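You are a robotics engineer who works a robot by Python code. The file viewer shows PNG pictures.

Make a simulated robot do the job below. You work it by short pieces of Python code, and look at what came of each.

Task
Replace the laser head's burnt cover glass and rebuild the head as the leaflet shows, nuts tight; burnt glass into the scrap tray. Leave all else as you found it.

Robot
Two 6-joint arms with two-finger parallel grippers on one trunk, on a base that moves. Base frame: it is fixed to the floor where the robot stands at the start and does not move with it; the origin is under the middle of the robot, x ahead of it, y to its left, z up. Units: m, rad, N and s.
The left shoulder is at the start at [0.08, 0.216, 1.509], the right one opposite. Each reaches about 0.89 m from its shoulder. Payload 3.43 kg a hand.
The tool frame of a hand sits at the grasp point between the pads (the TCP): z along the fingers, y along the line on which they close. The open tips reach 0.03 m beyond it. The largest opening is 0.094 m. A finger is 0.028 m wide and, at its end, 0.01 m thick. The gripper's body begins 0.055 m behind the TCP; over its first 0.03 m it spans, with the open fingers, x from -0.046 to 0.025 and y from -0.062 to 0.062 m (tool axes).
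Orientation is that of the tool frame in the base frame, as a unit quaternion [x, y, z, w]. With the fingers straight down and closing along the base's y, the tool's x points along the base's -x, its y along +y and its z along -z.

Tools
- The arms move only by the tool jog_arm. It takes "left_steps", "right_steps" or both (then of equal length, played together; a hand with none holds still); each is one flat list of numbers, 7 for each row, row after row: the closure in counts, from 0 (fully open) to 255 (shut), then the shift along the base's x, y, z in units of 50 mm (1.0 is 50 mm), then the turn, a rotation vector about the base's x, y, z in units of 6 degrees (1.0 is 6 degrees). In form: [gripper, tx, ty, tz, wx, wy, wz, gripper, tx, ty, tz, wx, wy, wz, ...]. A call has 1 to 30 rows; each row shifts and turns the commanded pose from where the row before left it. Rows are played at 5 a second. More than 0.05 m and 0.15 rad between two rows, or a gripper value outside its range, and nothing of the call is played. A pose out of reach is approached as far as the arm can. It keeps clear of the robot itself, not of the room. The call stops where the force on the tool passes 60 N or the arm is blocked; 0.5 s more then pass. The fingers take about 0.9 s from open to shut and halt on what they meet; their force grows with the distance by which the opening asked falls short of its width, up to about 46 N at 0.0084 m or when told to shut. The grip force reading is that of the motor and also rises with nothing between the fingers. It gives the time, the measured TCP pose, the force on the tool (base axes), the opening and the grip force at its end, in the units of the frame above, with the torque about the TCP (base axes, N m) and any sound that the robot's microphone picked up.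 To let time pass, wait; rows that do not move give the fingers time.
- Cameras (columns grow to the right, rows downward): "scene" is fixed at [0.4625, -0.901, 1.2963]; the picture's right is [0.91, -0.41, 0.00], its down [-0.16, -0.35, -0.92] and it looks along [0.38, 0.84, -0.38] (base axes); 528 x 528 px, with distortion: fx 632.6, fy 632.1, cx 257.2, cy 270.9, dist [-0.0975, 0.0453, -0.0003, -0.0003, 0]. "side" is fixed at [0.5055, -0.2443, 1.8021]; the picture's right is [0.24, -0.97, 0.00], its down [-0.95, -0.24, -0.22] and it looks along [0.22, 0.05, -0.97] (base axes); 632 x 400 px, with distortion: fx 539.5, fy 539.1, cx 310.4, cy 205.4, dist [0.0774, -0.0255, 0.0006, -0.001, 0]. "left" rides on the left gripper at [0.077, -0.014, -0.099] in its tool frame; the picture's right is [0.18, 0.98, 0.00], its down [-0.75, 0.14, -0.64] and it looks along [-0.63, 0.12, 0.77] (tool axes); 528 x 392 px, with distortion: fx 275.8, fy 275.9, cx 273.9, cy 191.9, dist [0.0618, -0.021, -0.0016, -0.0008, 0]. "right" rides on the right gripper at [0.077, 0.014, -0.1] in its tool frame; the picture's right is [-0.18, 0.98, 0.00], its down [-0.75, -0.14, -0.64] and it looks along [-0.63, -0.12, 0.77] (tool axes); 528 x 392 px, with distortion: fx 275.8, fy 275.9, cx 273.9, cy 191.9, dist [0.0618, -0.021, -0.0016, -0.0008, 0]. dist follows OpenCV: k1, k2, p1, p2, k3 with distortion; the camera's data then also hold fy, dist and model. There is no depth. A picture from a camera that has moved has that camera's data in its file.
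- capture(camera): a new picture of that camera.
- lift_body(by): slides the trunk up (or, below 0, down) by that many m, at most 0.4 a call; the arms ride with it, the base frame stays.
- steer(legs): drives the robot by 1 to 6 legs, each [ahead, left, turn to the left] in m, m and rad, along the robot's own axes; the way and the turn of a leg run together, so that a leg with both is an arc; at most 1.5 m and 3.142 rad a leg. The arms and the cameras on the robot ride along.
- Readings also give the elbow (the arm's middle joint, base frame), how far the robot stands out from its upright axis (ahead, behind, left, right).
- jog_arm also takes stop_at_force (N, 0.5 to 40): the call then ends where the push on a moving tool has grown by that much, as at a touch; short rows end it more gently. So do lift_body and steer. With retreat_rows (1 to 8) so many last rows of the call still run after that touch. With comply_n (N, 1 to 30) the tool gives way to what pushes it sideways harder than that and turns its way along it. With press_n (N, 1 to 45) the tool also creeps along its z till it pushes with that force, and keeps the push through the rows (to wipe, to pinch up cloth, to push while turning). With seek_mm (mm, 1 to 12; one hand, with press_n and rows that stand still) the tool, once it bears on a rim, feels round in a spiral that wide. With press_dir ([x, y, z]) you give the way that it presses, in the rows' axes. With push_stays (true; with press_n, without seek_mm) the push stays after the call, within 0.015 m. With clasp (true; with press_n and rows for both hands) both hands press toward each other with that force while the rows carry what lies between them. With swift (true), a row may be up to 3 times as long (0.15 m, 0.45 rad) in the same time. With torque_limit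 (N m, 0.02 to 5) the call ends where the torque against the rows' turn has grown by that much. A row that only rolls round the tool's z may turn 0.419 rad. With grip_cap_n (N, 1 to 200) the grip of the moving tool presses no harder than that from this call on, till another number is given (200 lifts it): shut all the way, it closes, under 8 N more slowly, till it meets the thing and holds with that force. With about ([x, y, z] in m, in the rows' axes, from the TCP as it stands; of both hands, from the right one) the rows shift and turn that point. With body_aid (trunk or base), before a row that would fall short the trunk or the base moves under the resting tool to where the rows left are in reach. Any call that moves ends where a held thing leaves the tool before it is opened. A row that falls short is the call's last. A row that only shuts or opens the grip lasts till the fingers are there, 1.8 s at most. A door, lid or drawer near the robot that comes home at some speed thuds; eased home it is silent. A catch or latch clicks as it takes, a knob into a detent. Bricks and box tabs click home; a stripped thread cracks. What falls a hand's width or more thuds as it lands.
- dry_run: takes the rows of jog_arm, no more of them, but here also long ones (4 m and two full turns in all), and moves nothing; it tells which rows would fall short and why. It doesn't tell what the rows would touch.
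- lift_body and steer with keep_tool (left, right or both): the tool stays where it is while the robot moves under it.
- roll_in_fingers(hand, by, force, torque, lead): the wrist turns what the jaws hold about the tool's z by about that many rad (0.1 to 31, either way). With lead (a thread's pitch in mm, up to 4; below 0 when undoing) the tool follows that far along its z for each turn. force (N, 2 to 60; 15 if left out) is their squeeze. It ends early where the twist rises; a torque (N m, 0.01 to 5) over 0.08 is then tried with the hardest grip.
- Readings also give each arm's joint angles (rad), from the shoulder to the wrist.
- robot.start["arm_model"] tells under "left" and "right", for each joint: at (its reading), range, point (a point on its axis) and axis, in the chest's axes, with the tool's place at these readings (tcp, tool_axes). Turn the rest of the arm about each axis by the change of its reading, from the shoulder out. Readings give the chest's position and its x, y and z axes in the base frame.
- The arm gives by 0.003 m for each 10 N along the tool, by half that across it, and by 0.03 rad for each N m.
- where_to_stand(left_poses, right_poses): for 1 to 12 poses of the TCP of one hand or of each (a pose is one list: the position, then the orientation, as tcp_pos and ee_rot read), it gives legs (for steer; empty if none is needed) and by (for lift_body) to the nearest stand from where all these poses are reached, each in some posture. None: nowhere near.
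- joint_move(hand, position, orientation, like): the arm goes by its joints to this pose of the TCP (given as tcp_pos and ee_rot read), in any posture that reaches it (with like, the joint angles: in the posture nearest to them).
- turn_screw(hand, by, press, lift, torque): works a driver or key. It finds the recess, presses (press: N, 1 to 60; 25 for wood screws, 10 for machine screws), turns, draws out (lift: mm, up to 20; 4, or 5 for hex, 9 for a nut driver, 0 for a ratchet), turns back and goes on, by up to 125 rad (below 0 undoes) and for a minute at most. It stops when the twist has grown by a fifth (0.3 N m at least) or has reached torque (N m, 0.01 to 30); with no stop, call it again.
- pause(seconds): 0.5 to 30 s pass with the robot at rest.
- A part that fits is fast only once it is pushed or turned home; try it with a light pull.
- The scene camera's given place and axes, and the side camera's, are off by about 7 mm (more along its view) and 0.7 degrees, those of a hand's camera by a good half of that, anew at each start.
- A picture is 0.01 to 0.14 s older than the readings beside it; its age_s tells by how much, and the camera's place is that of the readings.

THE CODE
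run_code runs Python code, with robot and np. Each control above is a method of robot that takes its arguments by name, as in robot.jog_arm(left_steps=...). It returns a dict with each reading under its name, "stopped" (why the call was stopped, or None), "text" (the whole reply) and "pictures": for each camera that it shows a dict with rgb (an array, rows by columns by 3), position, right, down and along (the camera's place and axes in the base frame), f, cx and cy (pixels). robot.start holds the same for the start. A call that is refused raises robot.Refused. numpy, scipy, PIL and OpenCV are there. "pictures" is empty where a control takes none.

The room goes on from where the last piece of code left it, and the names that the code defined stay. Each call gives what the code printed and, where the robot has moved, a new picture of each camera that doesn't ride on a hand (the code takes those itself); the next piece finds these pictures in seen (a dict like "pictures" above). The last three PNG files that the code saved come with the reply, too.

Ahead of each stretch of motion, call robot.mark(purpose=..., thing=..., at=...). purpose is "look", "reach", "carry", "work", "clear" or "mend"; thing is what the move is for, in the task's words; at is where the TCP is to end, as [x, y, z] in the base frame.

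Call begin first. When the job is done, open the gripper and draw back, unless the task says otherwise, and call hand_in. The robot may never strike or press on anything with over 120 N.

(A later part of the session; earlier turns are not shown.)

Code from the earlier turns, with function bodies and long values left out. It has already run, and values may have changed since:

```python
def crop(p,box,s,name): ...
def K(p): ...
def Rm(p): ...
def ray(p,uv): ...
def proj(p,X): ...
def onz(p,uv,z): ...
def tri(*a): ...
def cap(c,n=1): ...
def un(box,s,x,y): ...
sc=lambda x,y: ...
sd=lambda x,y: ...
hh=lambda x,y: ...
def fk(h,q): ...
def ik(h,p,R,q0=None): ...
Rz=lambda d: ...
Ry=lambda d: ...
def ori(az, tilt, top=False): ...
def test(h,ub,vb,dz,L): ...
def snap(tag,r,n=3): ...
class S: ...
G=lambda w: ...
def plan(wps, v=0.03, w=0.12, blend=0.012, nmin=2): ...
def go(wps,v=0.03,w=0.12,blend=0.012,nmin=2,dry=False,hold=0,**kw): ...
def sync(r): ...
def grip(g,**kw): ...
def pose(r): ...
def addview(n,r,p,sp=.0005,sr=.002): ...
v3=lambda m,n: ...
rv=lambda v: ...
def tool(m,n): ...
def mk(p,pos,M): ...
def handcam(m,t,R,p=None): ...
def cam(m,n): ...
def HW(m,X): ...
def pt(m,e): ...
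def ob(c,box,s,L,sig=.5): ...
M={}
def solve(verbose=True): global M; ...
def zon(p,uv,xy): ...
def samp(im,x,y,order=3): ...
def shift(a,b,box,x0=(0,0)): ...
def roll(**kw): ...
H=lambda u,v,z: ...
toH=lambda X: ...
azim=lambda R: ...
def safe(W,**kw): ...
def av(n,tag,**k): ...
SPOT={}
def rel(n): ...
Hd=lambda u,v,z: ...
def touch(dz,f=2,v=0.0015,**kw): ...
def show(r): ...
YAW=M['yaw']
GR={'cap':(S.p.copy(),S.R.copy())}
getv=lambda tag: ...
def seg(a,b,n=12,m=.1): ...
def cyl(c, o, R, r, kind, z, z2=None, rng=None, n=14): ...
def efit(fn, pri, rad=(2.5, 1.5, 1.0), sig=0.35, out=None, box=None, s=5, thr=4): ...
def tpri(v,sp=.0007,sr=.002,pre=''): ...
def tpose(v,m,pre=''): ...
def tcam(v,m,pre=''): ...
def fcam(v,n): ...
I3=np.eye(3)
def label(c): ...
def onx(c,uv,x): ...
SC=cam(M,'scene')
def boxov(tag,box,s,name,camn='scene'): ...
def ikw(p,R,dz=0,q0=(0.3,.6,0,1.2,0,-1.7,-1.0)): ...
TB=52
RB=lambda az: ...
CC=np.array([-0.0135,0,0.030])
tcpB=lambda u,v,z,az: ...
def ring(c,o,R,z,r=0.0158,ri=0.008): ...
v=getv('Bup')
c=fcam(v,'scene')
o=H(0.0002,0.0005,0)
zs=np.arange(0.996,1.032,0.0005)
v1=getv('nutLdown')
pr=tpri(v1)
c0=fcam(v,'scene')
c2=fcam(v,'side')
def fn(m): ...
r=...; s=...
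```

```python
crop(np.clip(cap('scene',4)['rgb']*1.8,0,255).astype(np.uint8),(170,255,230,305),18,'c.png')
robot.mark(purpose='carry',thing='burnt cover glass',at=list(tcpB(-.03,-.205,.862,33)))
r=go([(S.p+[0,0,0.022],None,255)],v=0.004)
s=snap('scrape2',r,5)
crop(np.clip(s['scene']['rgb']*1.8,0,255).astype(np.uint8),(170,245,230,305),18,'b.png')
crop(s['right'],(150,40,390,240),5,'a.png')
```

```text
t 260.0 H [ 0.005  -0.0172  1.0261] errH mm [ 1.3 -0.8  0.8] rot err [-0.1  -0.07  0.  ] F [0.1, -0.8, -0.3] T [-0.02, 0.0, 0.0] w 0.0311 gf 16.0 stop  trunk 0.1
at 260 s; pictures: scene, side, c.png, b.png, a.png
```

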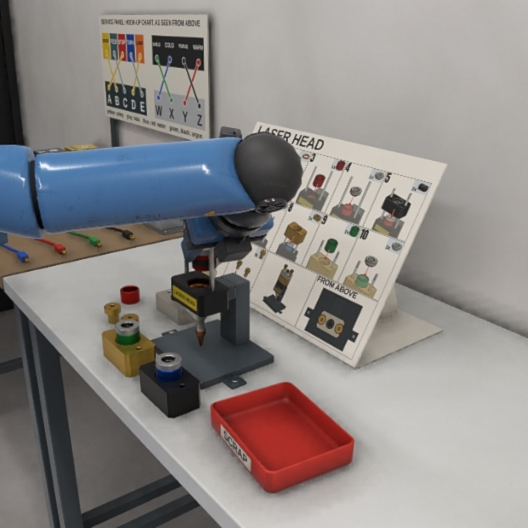

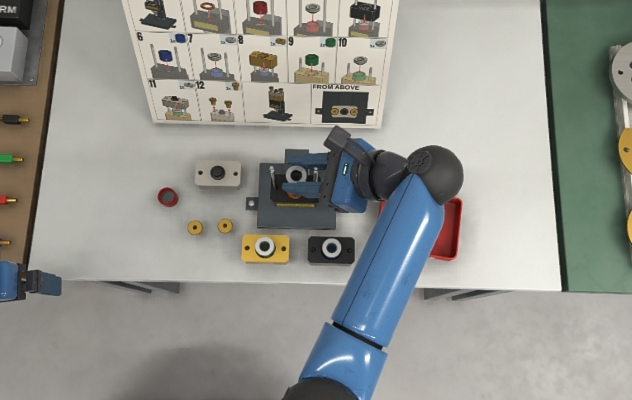

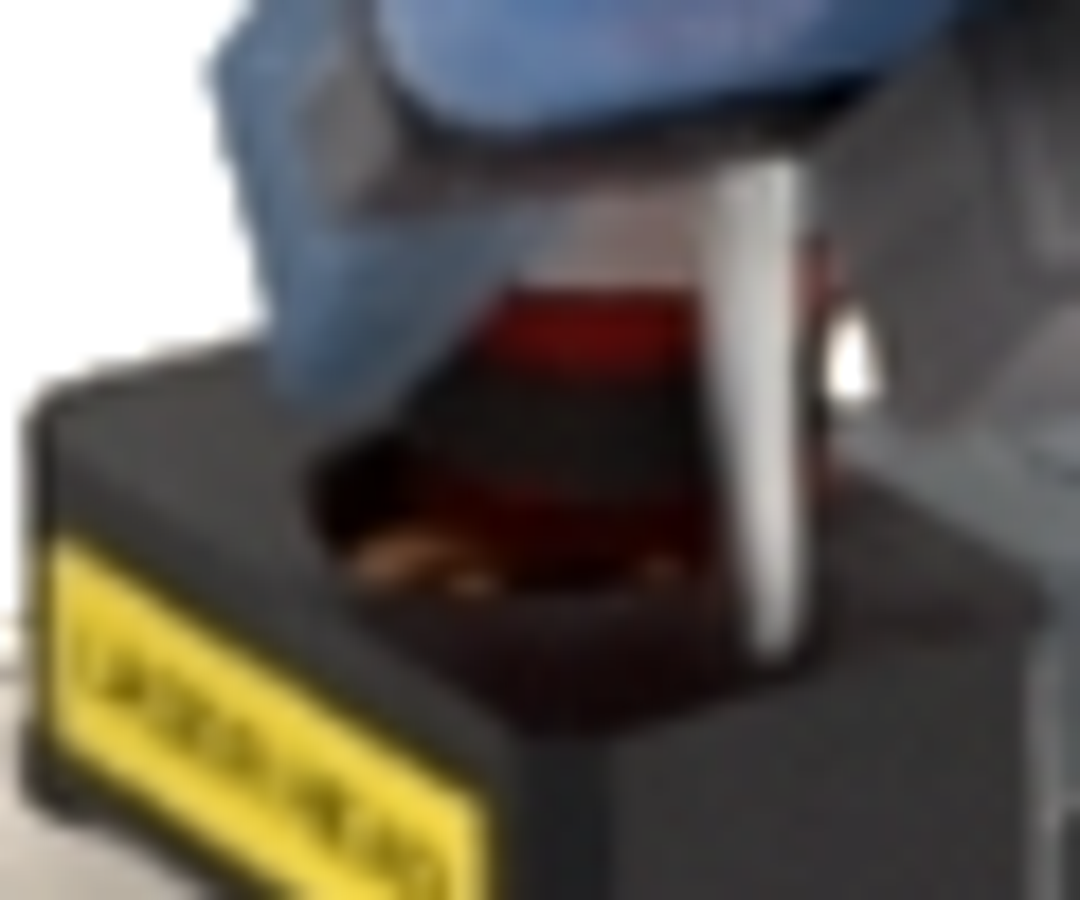

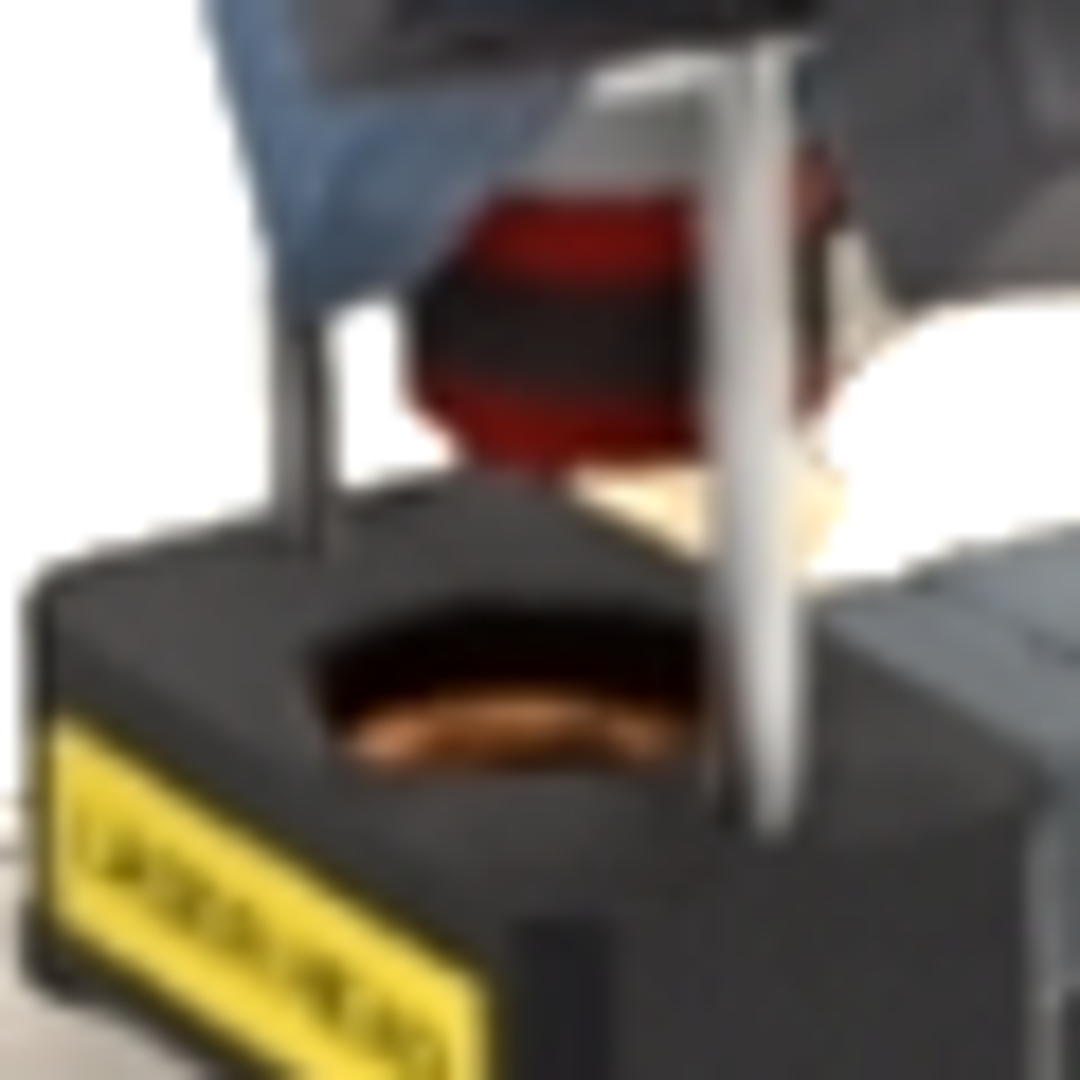

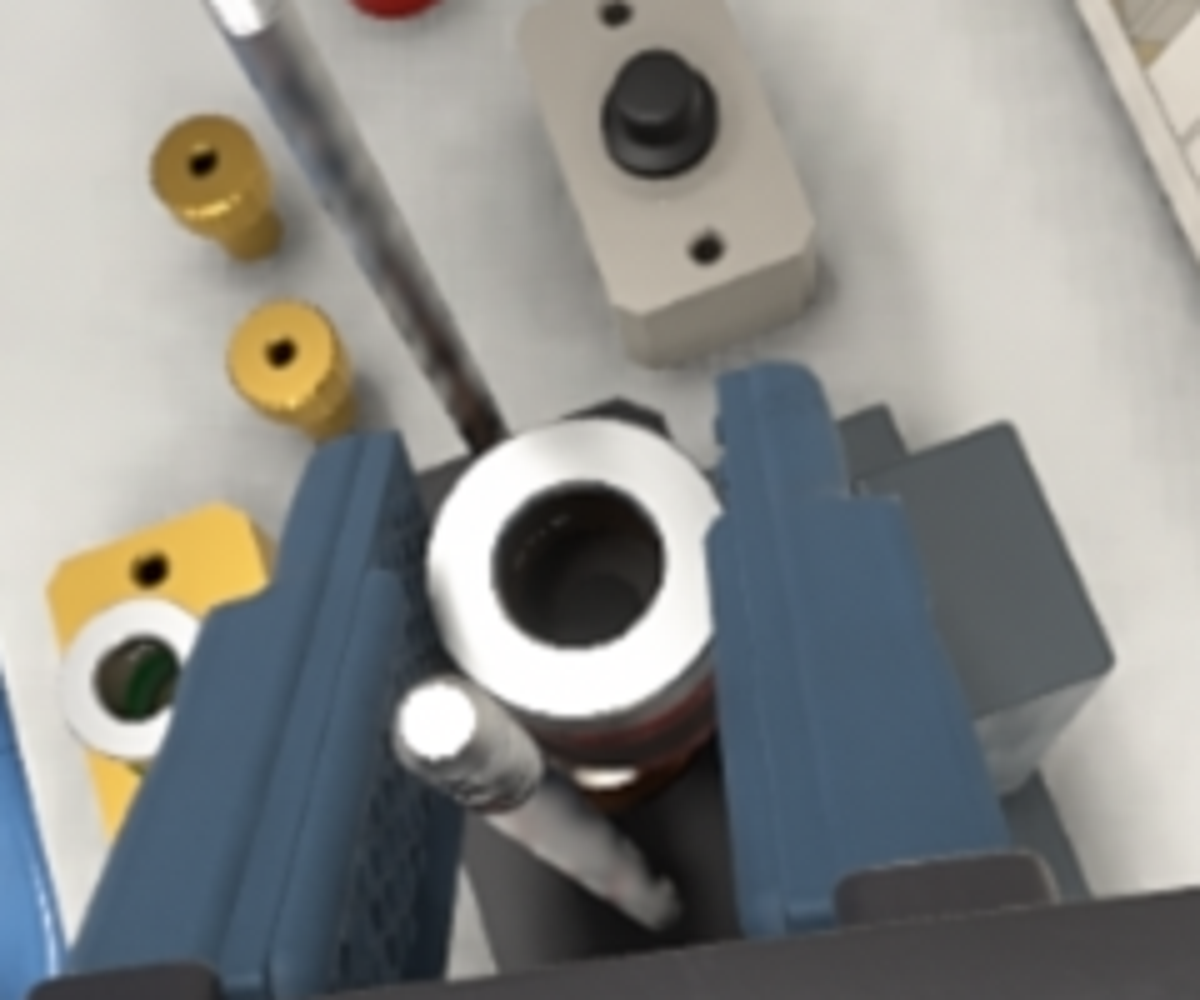

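```python
AZT=33;TU,TV=-0.03,-0.205
r=safe([(tcpB(0.004,-0.001,1.096,78),None,255)],v=0.015)
r=safe([(tcpB(-.01,-.08,1.097,68),RB(68),255),(tcpB(-.028,-.19,1.0,40),RB(40),255),(tcpB(TU,TV,.93,AZT),RB(AZT),255),(tcpB(TU,TV,.87,AZT),None,255)],v=0.025)
r=touch(-0.014,f=2.5)
s=snap('traydown',r);SPOT['tray']=(S.p.copy(),S.R.copy())
crop(s['right'],(150,40,390,240),5,'a.png')
crop(s['side'],(260,150,335,220),14,'b.png')
crop(s['scene'],(200,350,360,500),7,'c.png')
```

```text
t 262.2 H [ 0.001  -0.0163  1.1256] errH mm [ 0.2 -0.3  0.5] rot err [0.08 0.04 0.15] F [0.3, -0.1, -0.1] T [-0.01, 0.0, 0.01] w 0.0311 gf 16.1 stop  trunk 0.1
t 265.9 H [-0.0423 -0.2156  0.8994] errH mm [ 0.6 -2.2  0.3] rot err [ 0.42 -0.12  0.06] F [-0.1, -0.3, -0.5] T [0.01, 0.02, 0.01] w 0.0311 gf 15.3 stop  trunk 0.1
t 267.9 H [-0.0419 -0.2137  0.8936] errH mm [ 0.9 -0.4  8.5] rot err [ 0.27 -0.18  0.11] F [-0.3, 0.6, 1.3] T [-0.01, -0.08, 0.0] w 0.0311 gf 16.0 stop stopped in row 8 (right hand): the force on the tool changed by as much as was asked; the commanded pose now l trunk 0.1
at 268 s; pictures: scene, side, a.png, b.png, c.png
```

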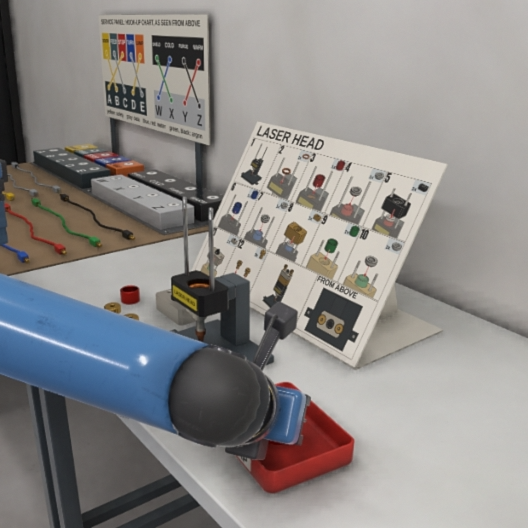

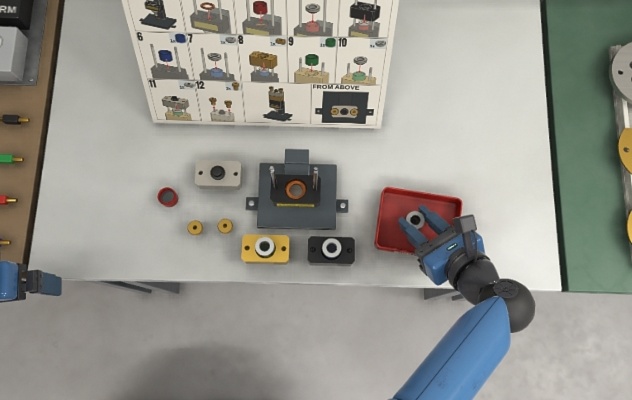

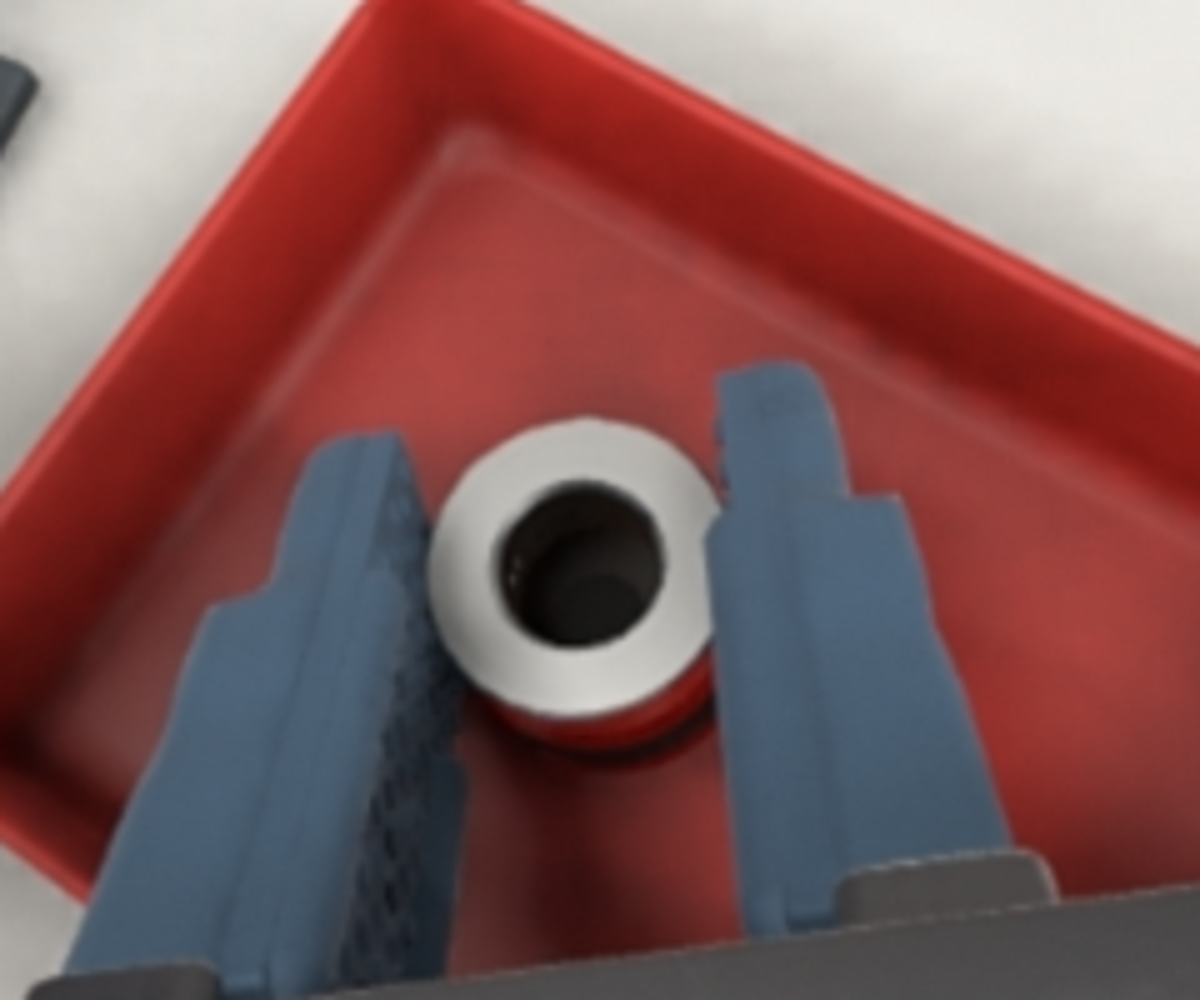

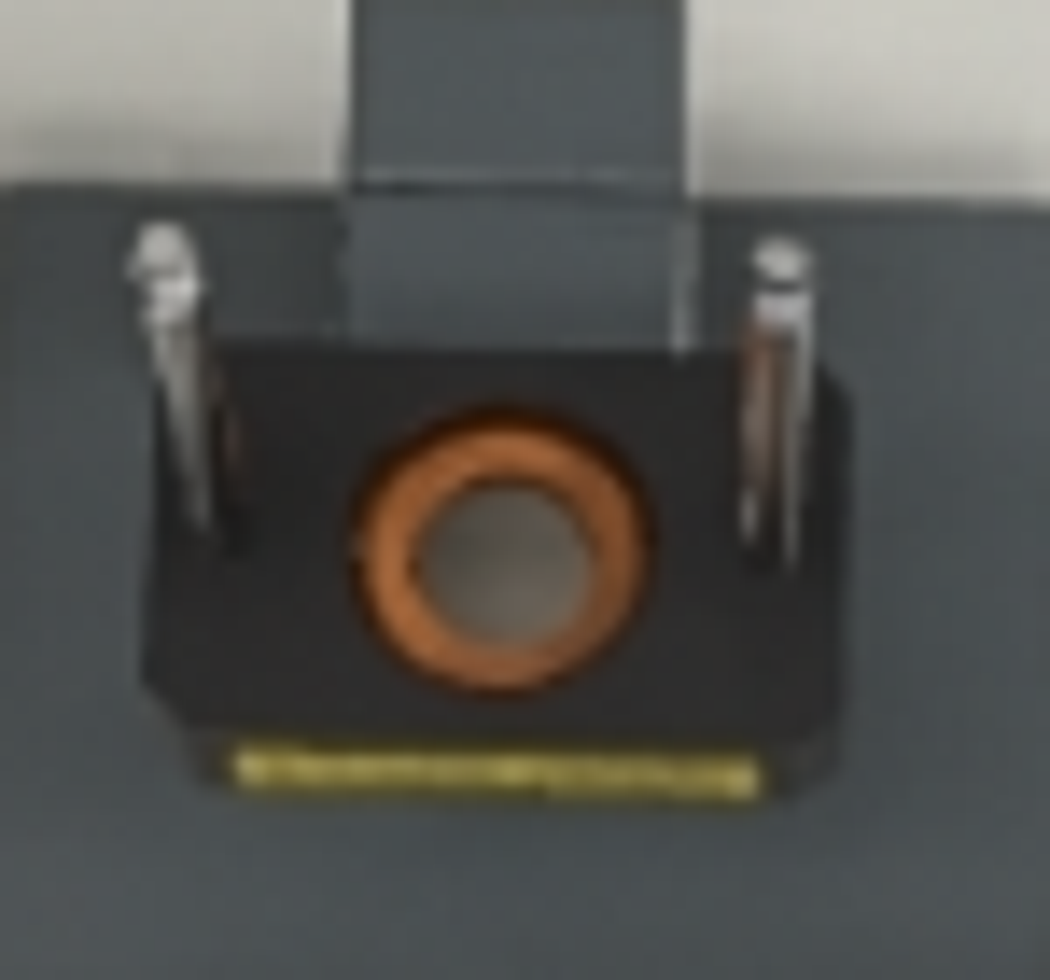

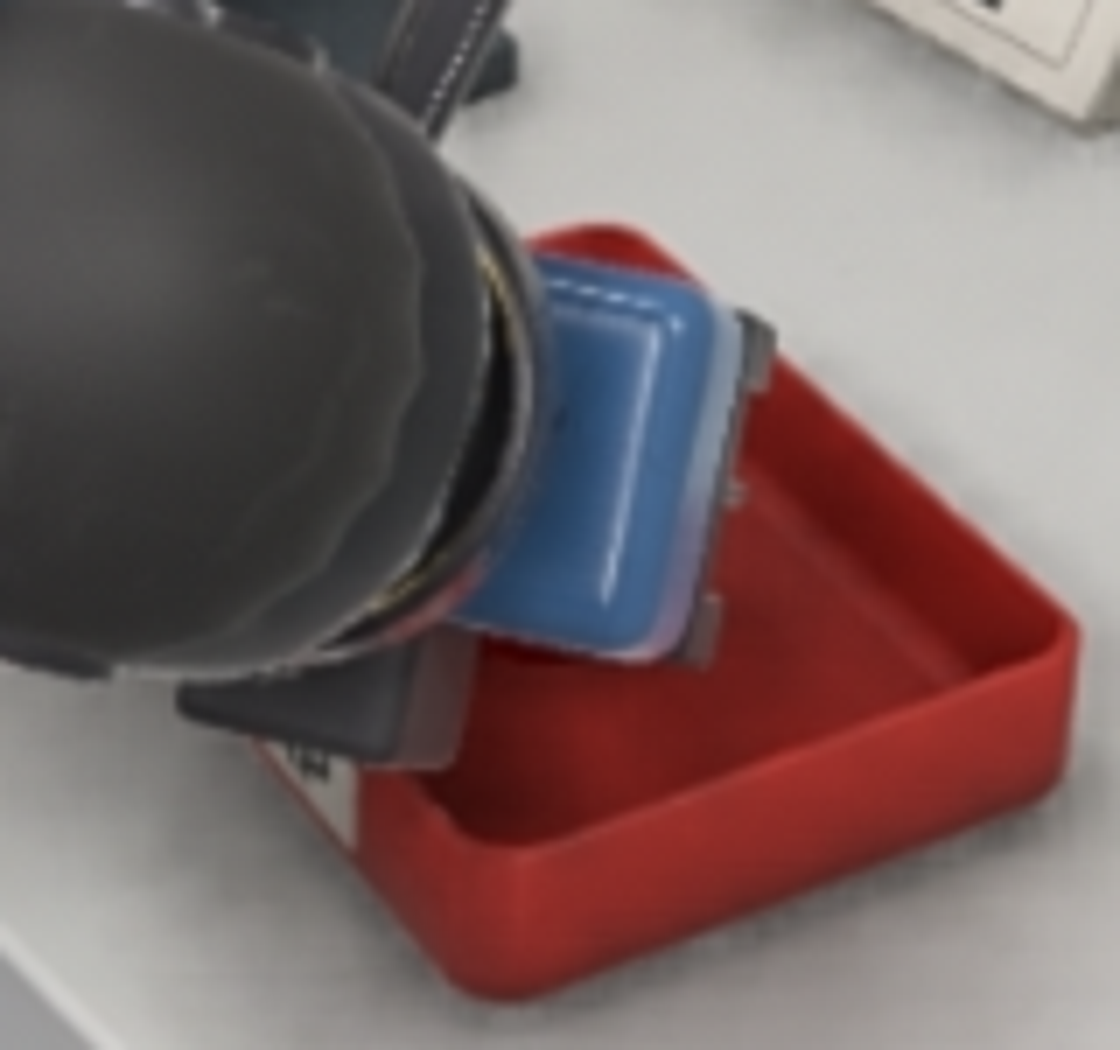

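```python
RL=ori(0,TB,True)  # level frame: x along the fingers' heading, origin at the lower finger corner
def lcam(v): return handcam(M,-RL@CC,RL,v['right'])
def fitring(v,z,sz=.0005,x=0,y=0,out=None,rr=(-60,60),tilt=1e-5,extra=None):
    c=lcam(v)
    def fn(m):
        o=np.array([m['x'],m['y'],m['z']]);R=rv([m['ax'],m['ay'],0])
        t=np.radians(np.linspace(rr[0],rr[1],16));t2=np.radians(np.linspace(0,350,24))
        circ=lambda r,t:o+np.c_[r*np.cos(t),r*np.sin(t),0*t]@R.T
        return [(c,circ(m['r'],t)),(c,circ(m['r'],t+np.pi)),(c,circ(m['ri'],t2))]
    return efit(fn,dict(x=(x,.003),y=(y,.003),z=(z,sz),r=(.0158,.0003),ri=(.0088,.001),ax=(0,tilt),ay=(0,tilt)),out=out,rad=(3.5,2,1))
m0=fitring(getv('Bup'),0.017);m1=fitring(getv('traydown'),0.017,out='c.png')
v=getv('Bup');tpri(v);print('corner px',(proj(SC,[v['t0']+v['R0']@(CC+[0,y,0]) for y in(-.017,-.026)])-[175,235]+.5)*18, (v['t0']+v['R0']@CC)[2])
robot.mark(purpose='reach',thing='spacer ring on the burnt glass',at=list(S.p+[0,0,.011]))
grip(G(0.038))
r=go([(S.p+[0,0,0.0112],None,None)],v=0.005,hold=1)
s=snap('atspacer',r)
fitring(s,0.006)
crop(s['right'],(150,40,390,240),5,'a.png')
```

```text
rms 0.17 n 55 / 56 x 0.0010~0.0002; y 0.0002~0.0001; z 0.0170~0.0005; r 0.0158~0.0001; ri 0.0091~0.0001; ax 0.0000~0.0000; ay -0.0000~0.0000
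rms 0.13 n 50 / 56 x 0.0011~0.0002; y 0.0002~0.0001; z 0.0170~0.0005; r 0.0159~0.0001; ri 0.0091~0.0001; ax 0.0000~0.0000; ay 0.0000~0.0000
corner px [[181.631  193.1628]
 [ 61.4086 210.7719]] 1.0175997646771586
t 268.7 H [-0.0426 -0.2141  0.8928] errH mm [ 0.2 -0.7 -0.8] rot err [ 0.27 -0.18  0.11] F [0.02, 0.45, 0.44] T [-0.01, -0.02, -0.02] w 0.0382 gf 0.0 stop  trunk 0.1
t 270.0 H [-0.0422 -0.2143  0.9055] errH mm [ 0.7 -0.9  0.7] rot err [ 0.27 -0.18  0.11] F [0.2, 0.3, -0.9] T [0.0, -0.01, 0.03] w 0.0382 gf 0.0 stop  trunk 0.1
rms 0.3 n 55 / 56 x 0.0016~0.0002; y -0.0002~0.0001; z 0.0061~0.0005; r 0.0159~0.0001; ri 0.0090~0.0001; ax -0.0000~0.0000; ay -0.0000~0.0000
at 270 s; pictures: scene, side, c.png, a.png
```

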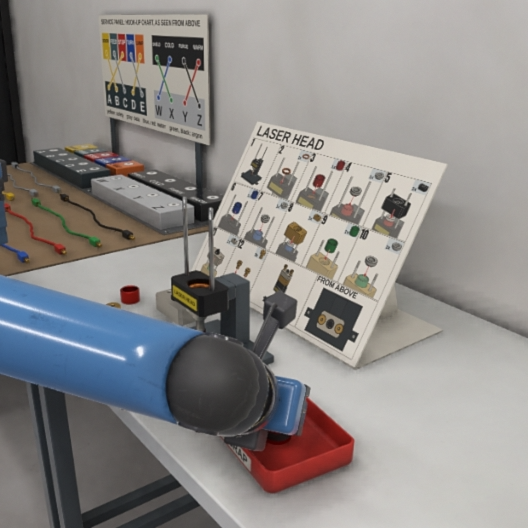

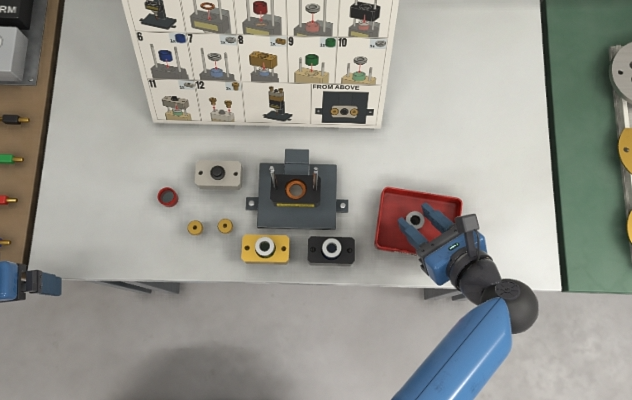

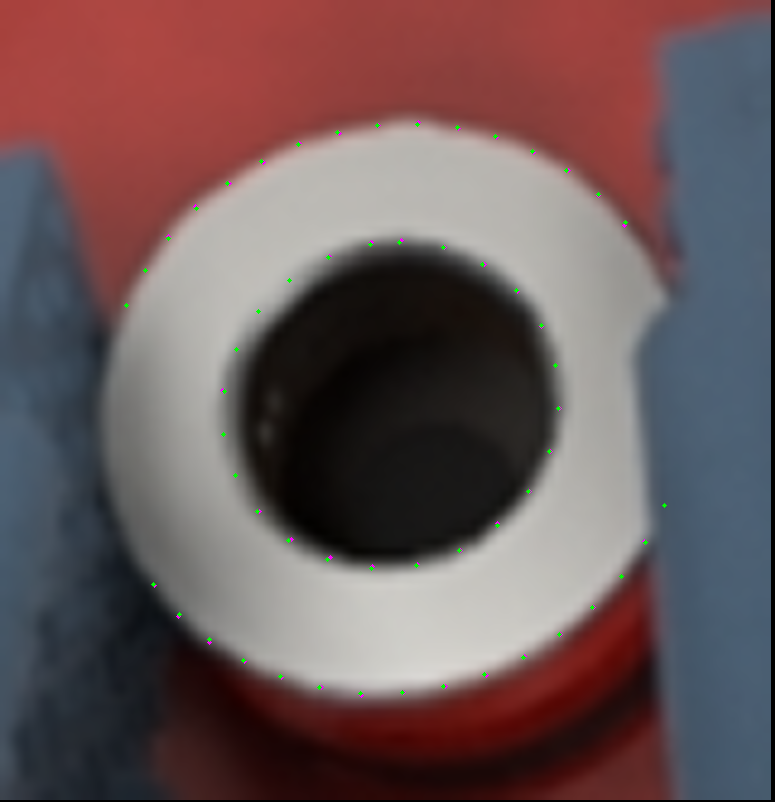

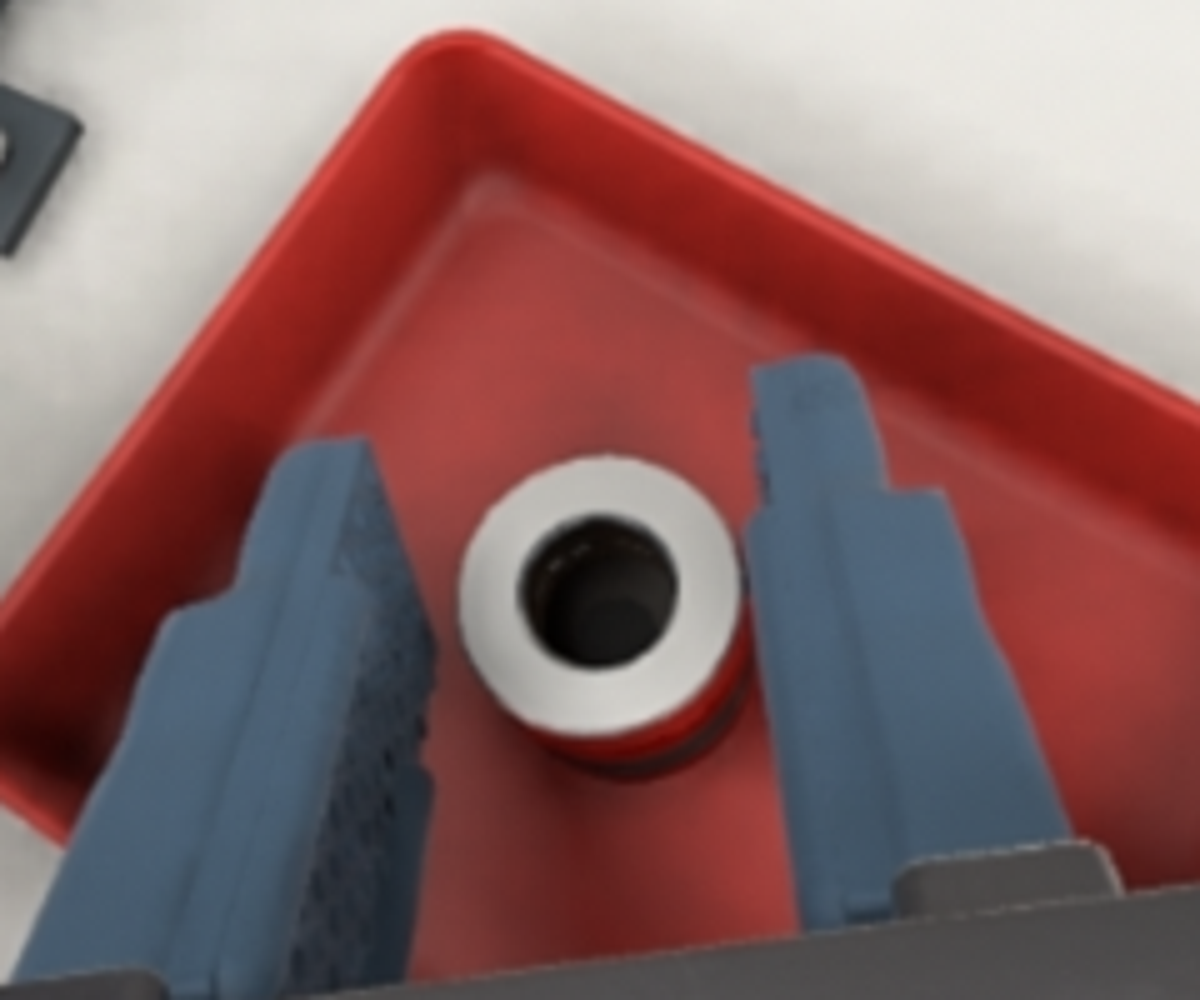

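```python
Ld=lambda x,y,z,az:Rz(YAW+az)@np.array([x,y,z],float)
r=go([(S.p+Ld(0.0016,-0.0002,0.0002,AZT),None,G(0.035))],nmin=1)
r=grip(255,grip_cap_n=15)
s=snap('spgrip',r);fitring(s,0.006)
robot.mark(purpose='carry',thing='spacer ring, onto the new cover glass',at=list(tcpB(.006,.2302,.871,AZT)))
r=go([(S.p+[0,0,0.03],None,255)],v=0.006)
s=snap('spup',r);fitring(s,0.006,tilt=.05)
crop(s['right'],(150,40,390,240),5,'a.png')
crop(s['scene'],(200,350,360,500),7,'c.png')
```

```text
t 271.1 H [-0.0404 -0.2123  0.9064] errH mm [1.  0.3 1.4] rot err [ 0.27 -0.18  0.11] F [0.2, 0.6, -0.1] T [-0.03, -0.01, -0.01] w 0.035 gf 0.0 stop  trunk 0.1
t 272.1 H [-0.0406 -0.2126  0.9051] errH mm [0.9 0.1 0.1] rot err [ 0.42 -0.12  0.06] F [0.06, 0.0, -0.08] T [0.0, -0.01, 0.01] w 0.0308 gf 13.0 stop  trunk 0.1
rms 0.29 n 47 / 56 x -0.0008~0.0002; y 0.0001~0.0001; z 0.0060~0.0005; r 0.0158~0.0001; ri 0.0090~0.0001; ax 0.0000~0.0000; ay -0.0000~0.0000
t 274.1 H [-0.0397 -0.2131  0.9361] errH mm [ 1.7 -0.4  1.1] rot err [ 0.33 -0.04  0.17] F [0.2, -0.4, -0.4] T [-0.01, -0.01, 0.0] w 0.0307 gf 13.0 stop  trunk 0.1
rms 0.22 n 51 / 56 x -0.0008~0.0002; y 0.0002~0.0001; z 0.0061~0.0005; r 0.0161~0.0001; ri 0.0091~0.0001; ax -0.0437~0.0174; ay 0.0240~0.0191
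at 274 s; pictures: scene, side, a.png, c.png
```

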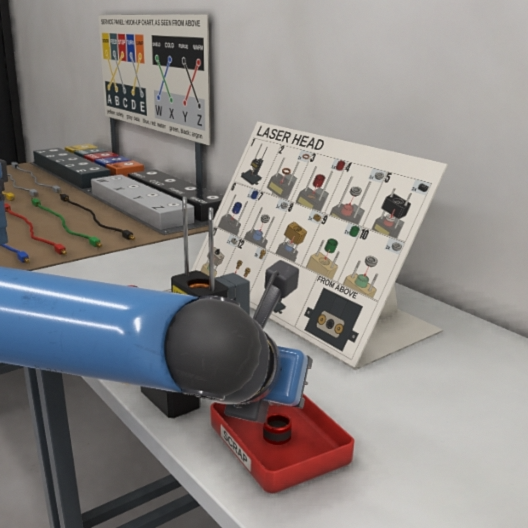

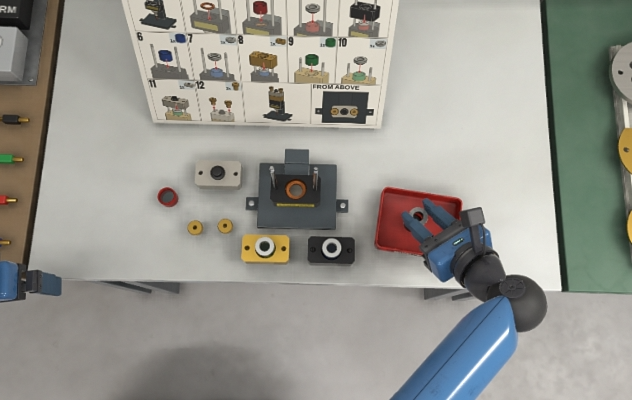

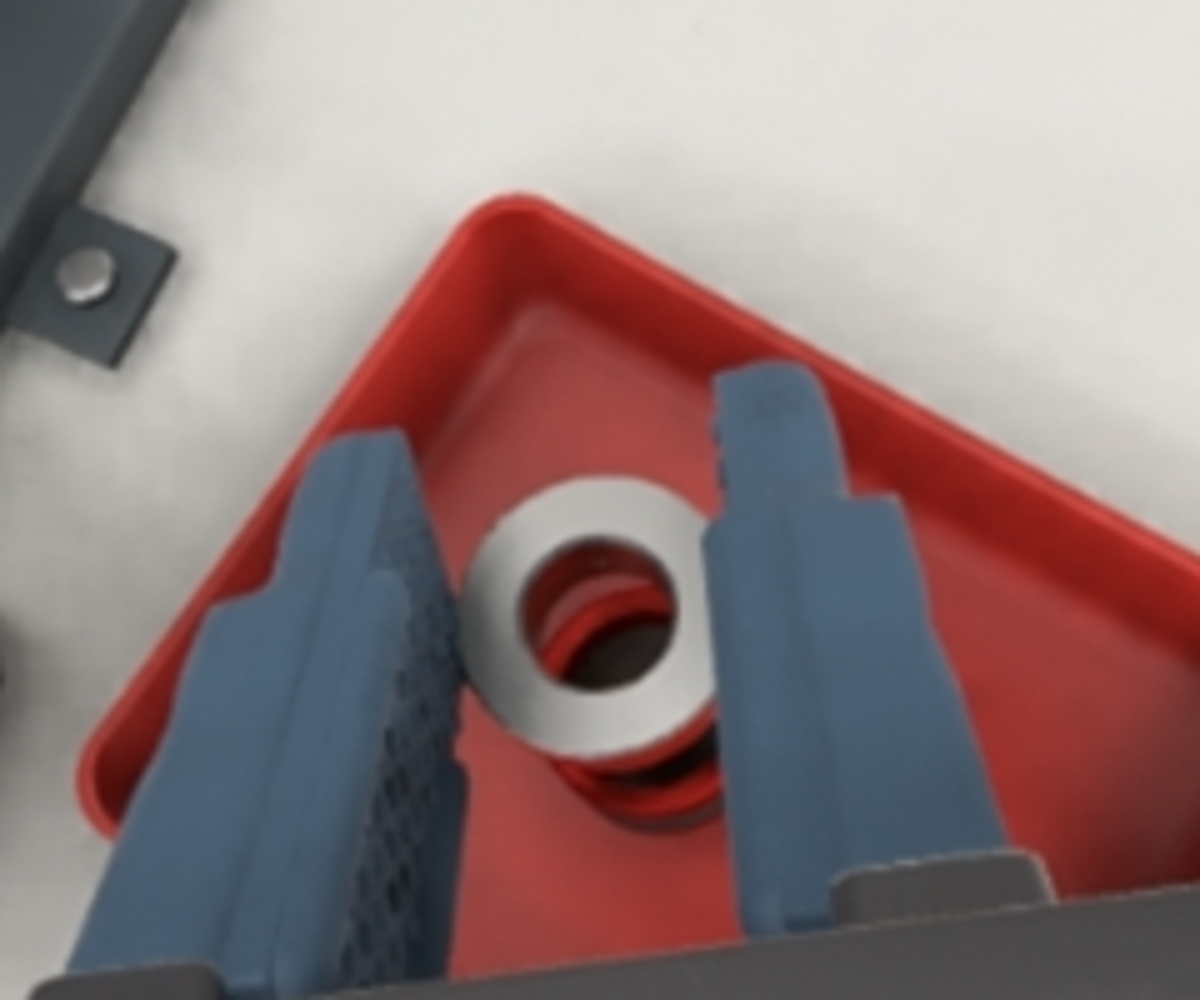

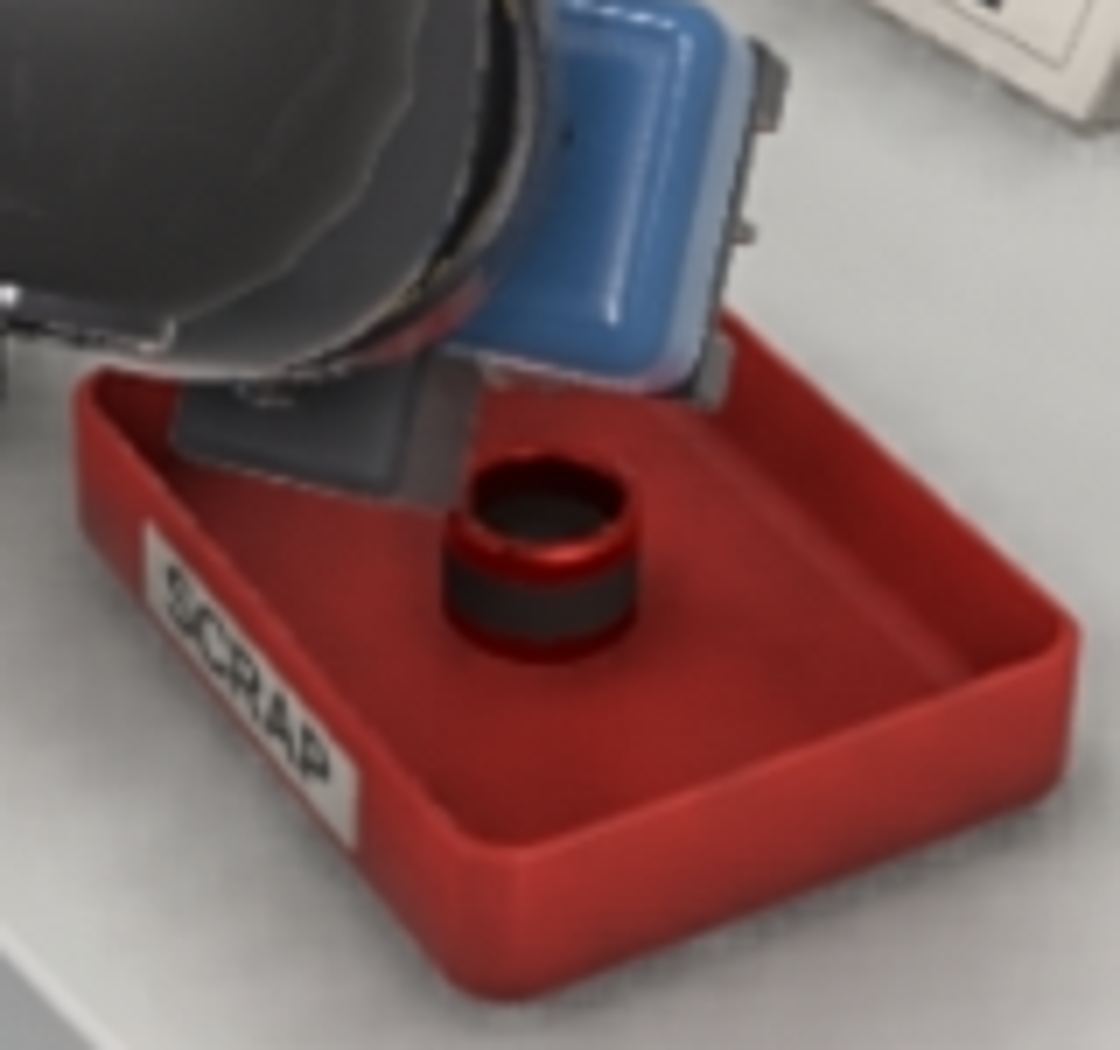

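```python
S.p=S.p+Hd(0.0008,-0.0003,0.0007)
GU,GV=0.006,0.2302
r=safe([(tcpB(-.06,-.16,.95,AZT),None,255),(tcpB(-.085,-.06,.955,AZT),None,255),(tcpB(-.085,.08,.955,AZT),None,255),(tcpB(-.01,.215,.945,AZT),None,255),(tcpB(GU+.0006,GV+.0003,.915,AZT),None,255),(tcpB(GU+.0006,GV+.0003,.881,AZT),None,255)],v=0.025,blend=.01,hold=2)
s=snap('sphover',r,5);fitring(s,0.006)
crop(s['right'],(200,90,340,220),8,'a.png')
crop(s['scene'],(70,220,200,350),8,'c.png')
crop(s['side'],(130,160,230,260),10,'b.png')
```

```text
t 279.4 H [-0.005   0.2216  0.9096] errH mm [ 1.2 -0.5 -0.5] rot err [ 0.33 -0.04  0.17] F [0.07, 0.14, 0.17] T [-0.02, -0.01, -0.02] w 0.0307 gf 13.1 stop  trunk 0.1
rms 0.31 n 51 / 56 x -0.0006~0.0002; y 0.0001~0.0001; z 0.0060~0.0005; r 0.0159~0.0001; ri 0.0091~0.0001; ax -0.0000~0.0000; ay 0.0000~0.0000
at 279 s; pictures: scene, side, a.png, c.png, b.png
```

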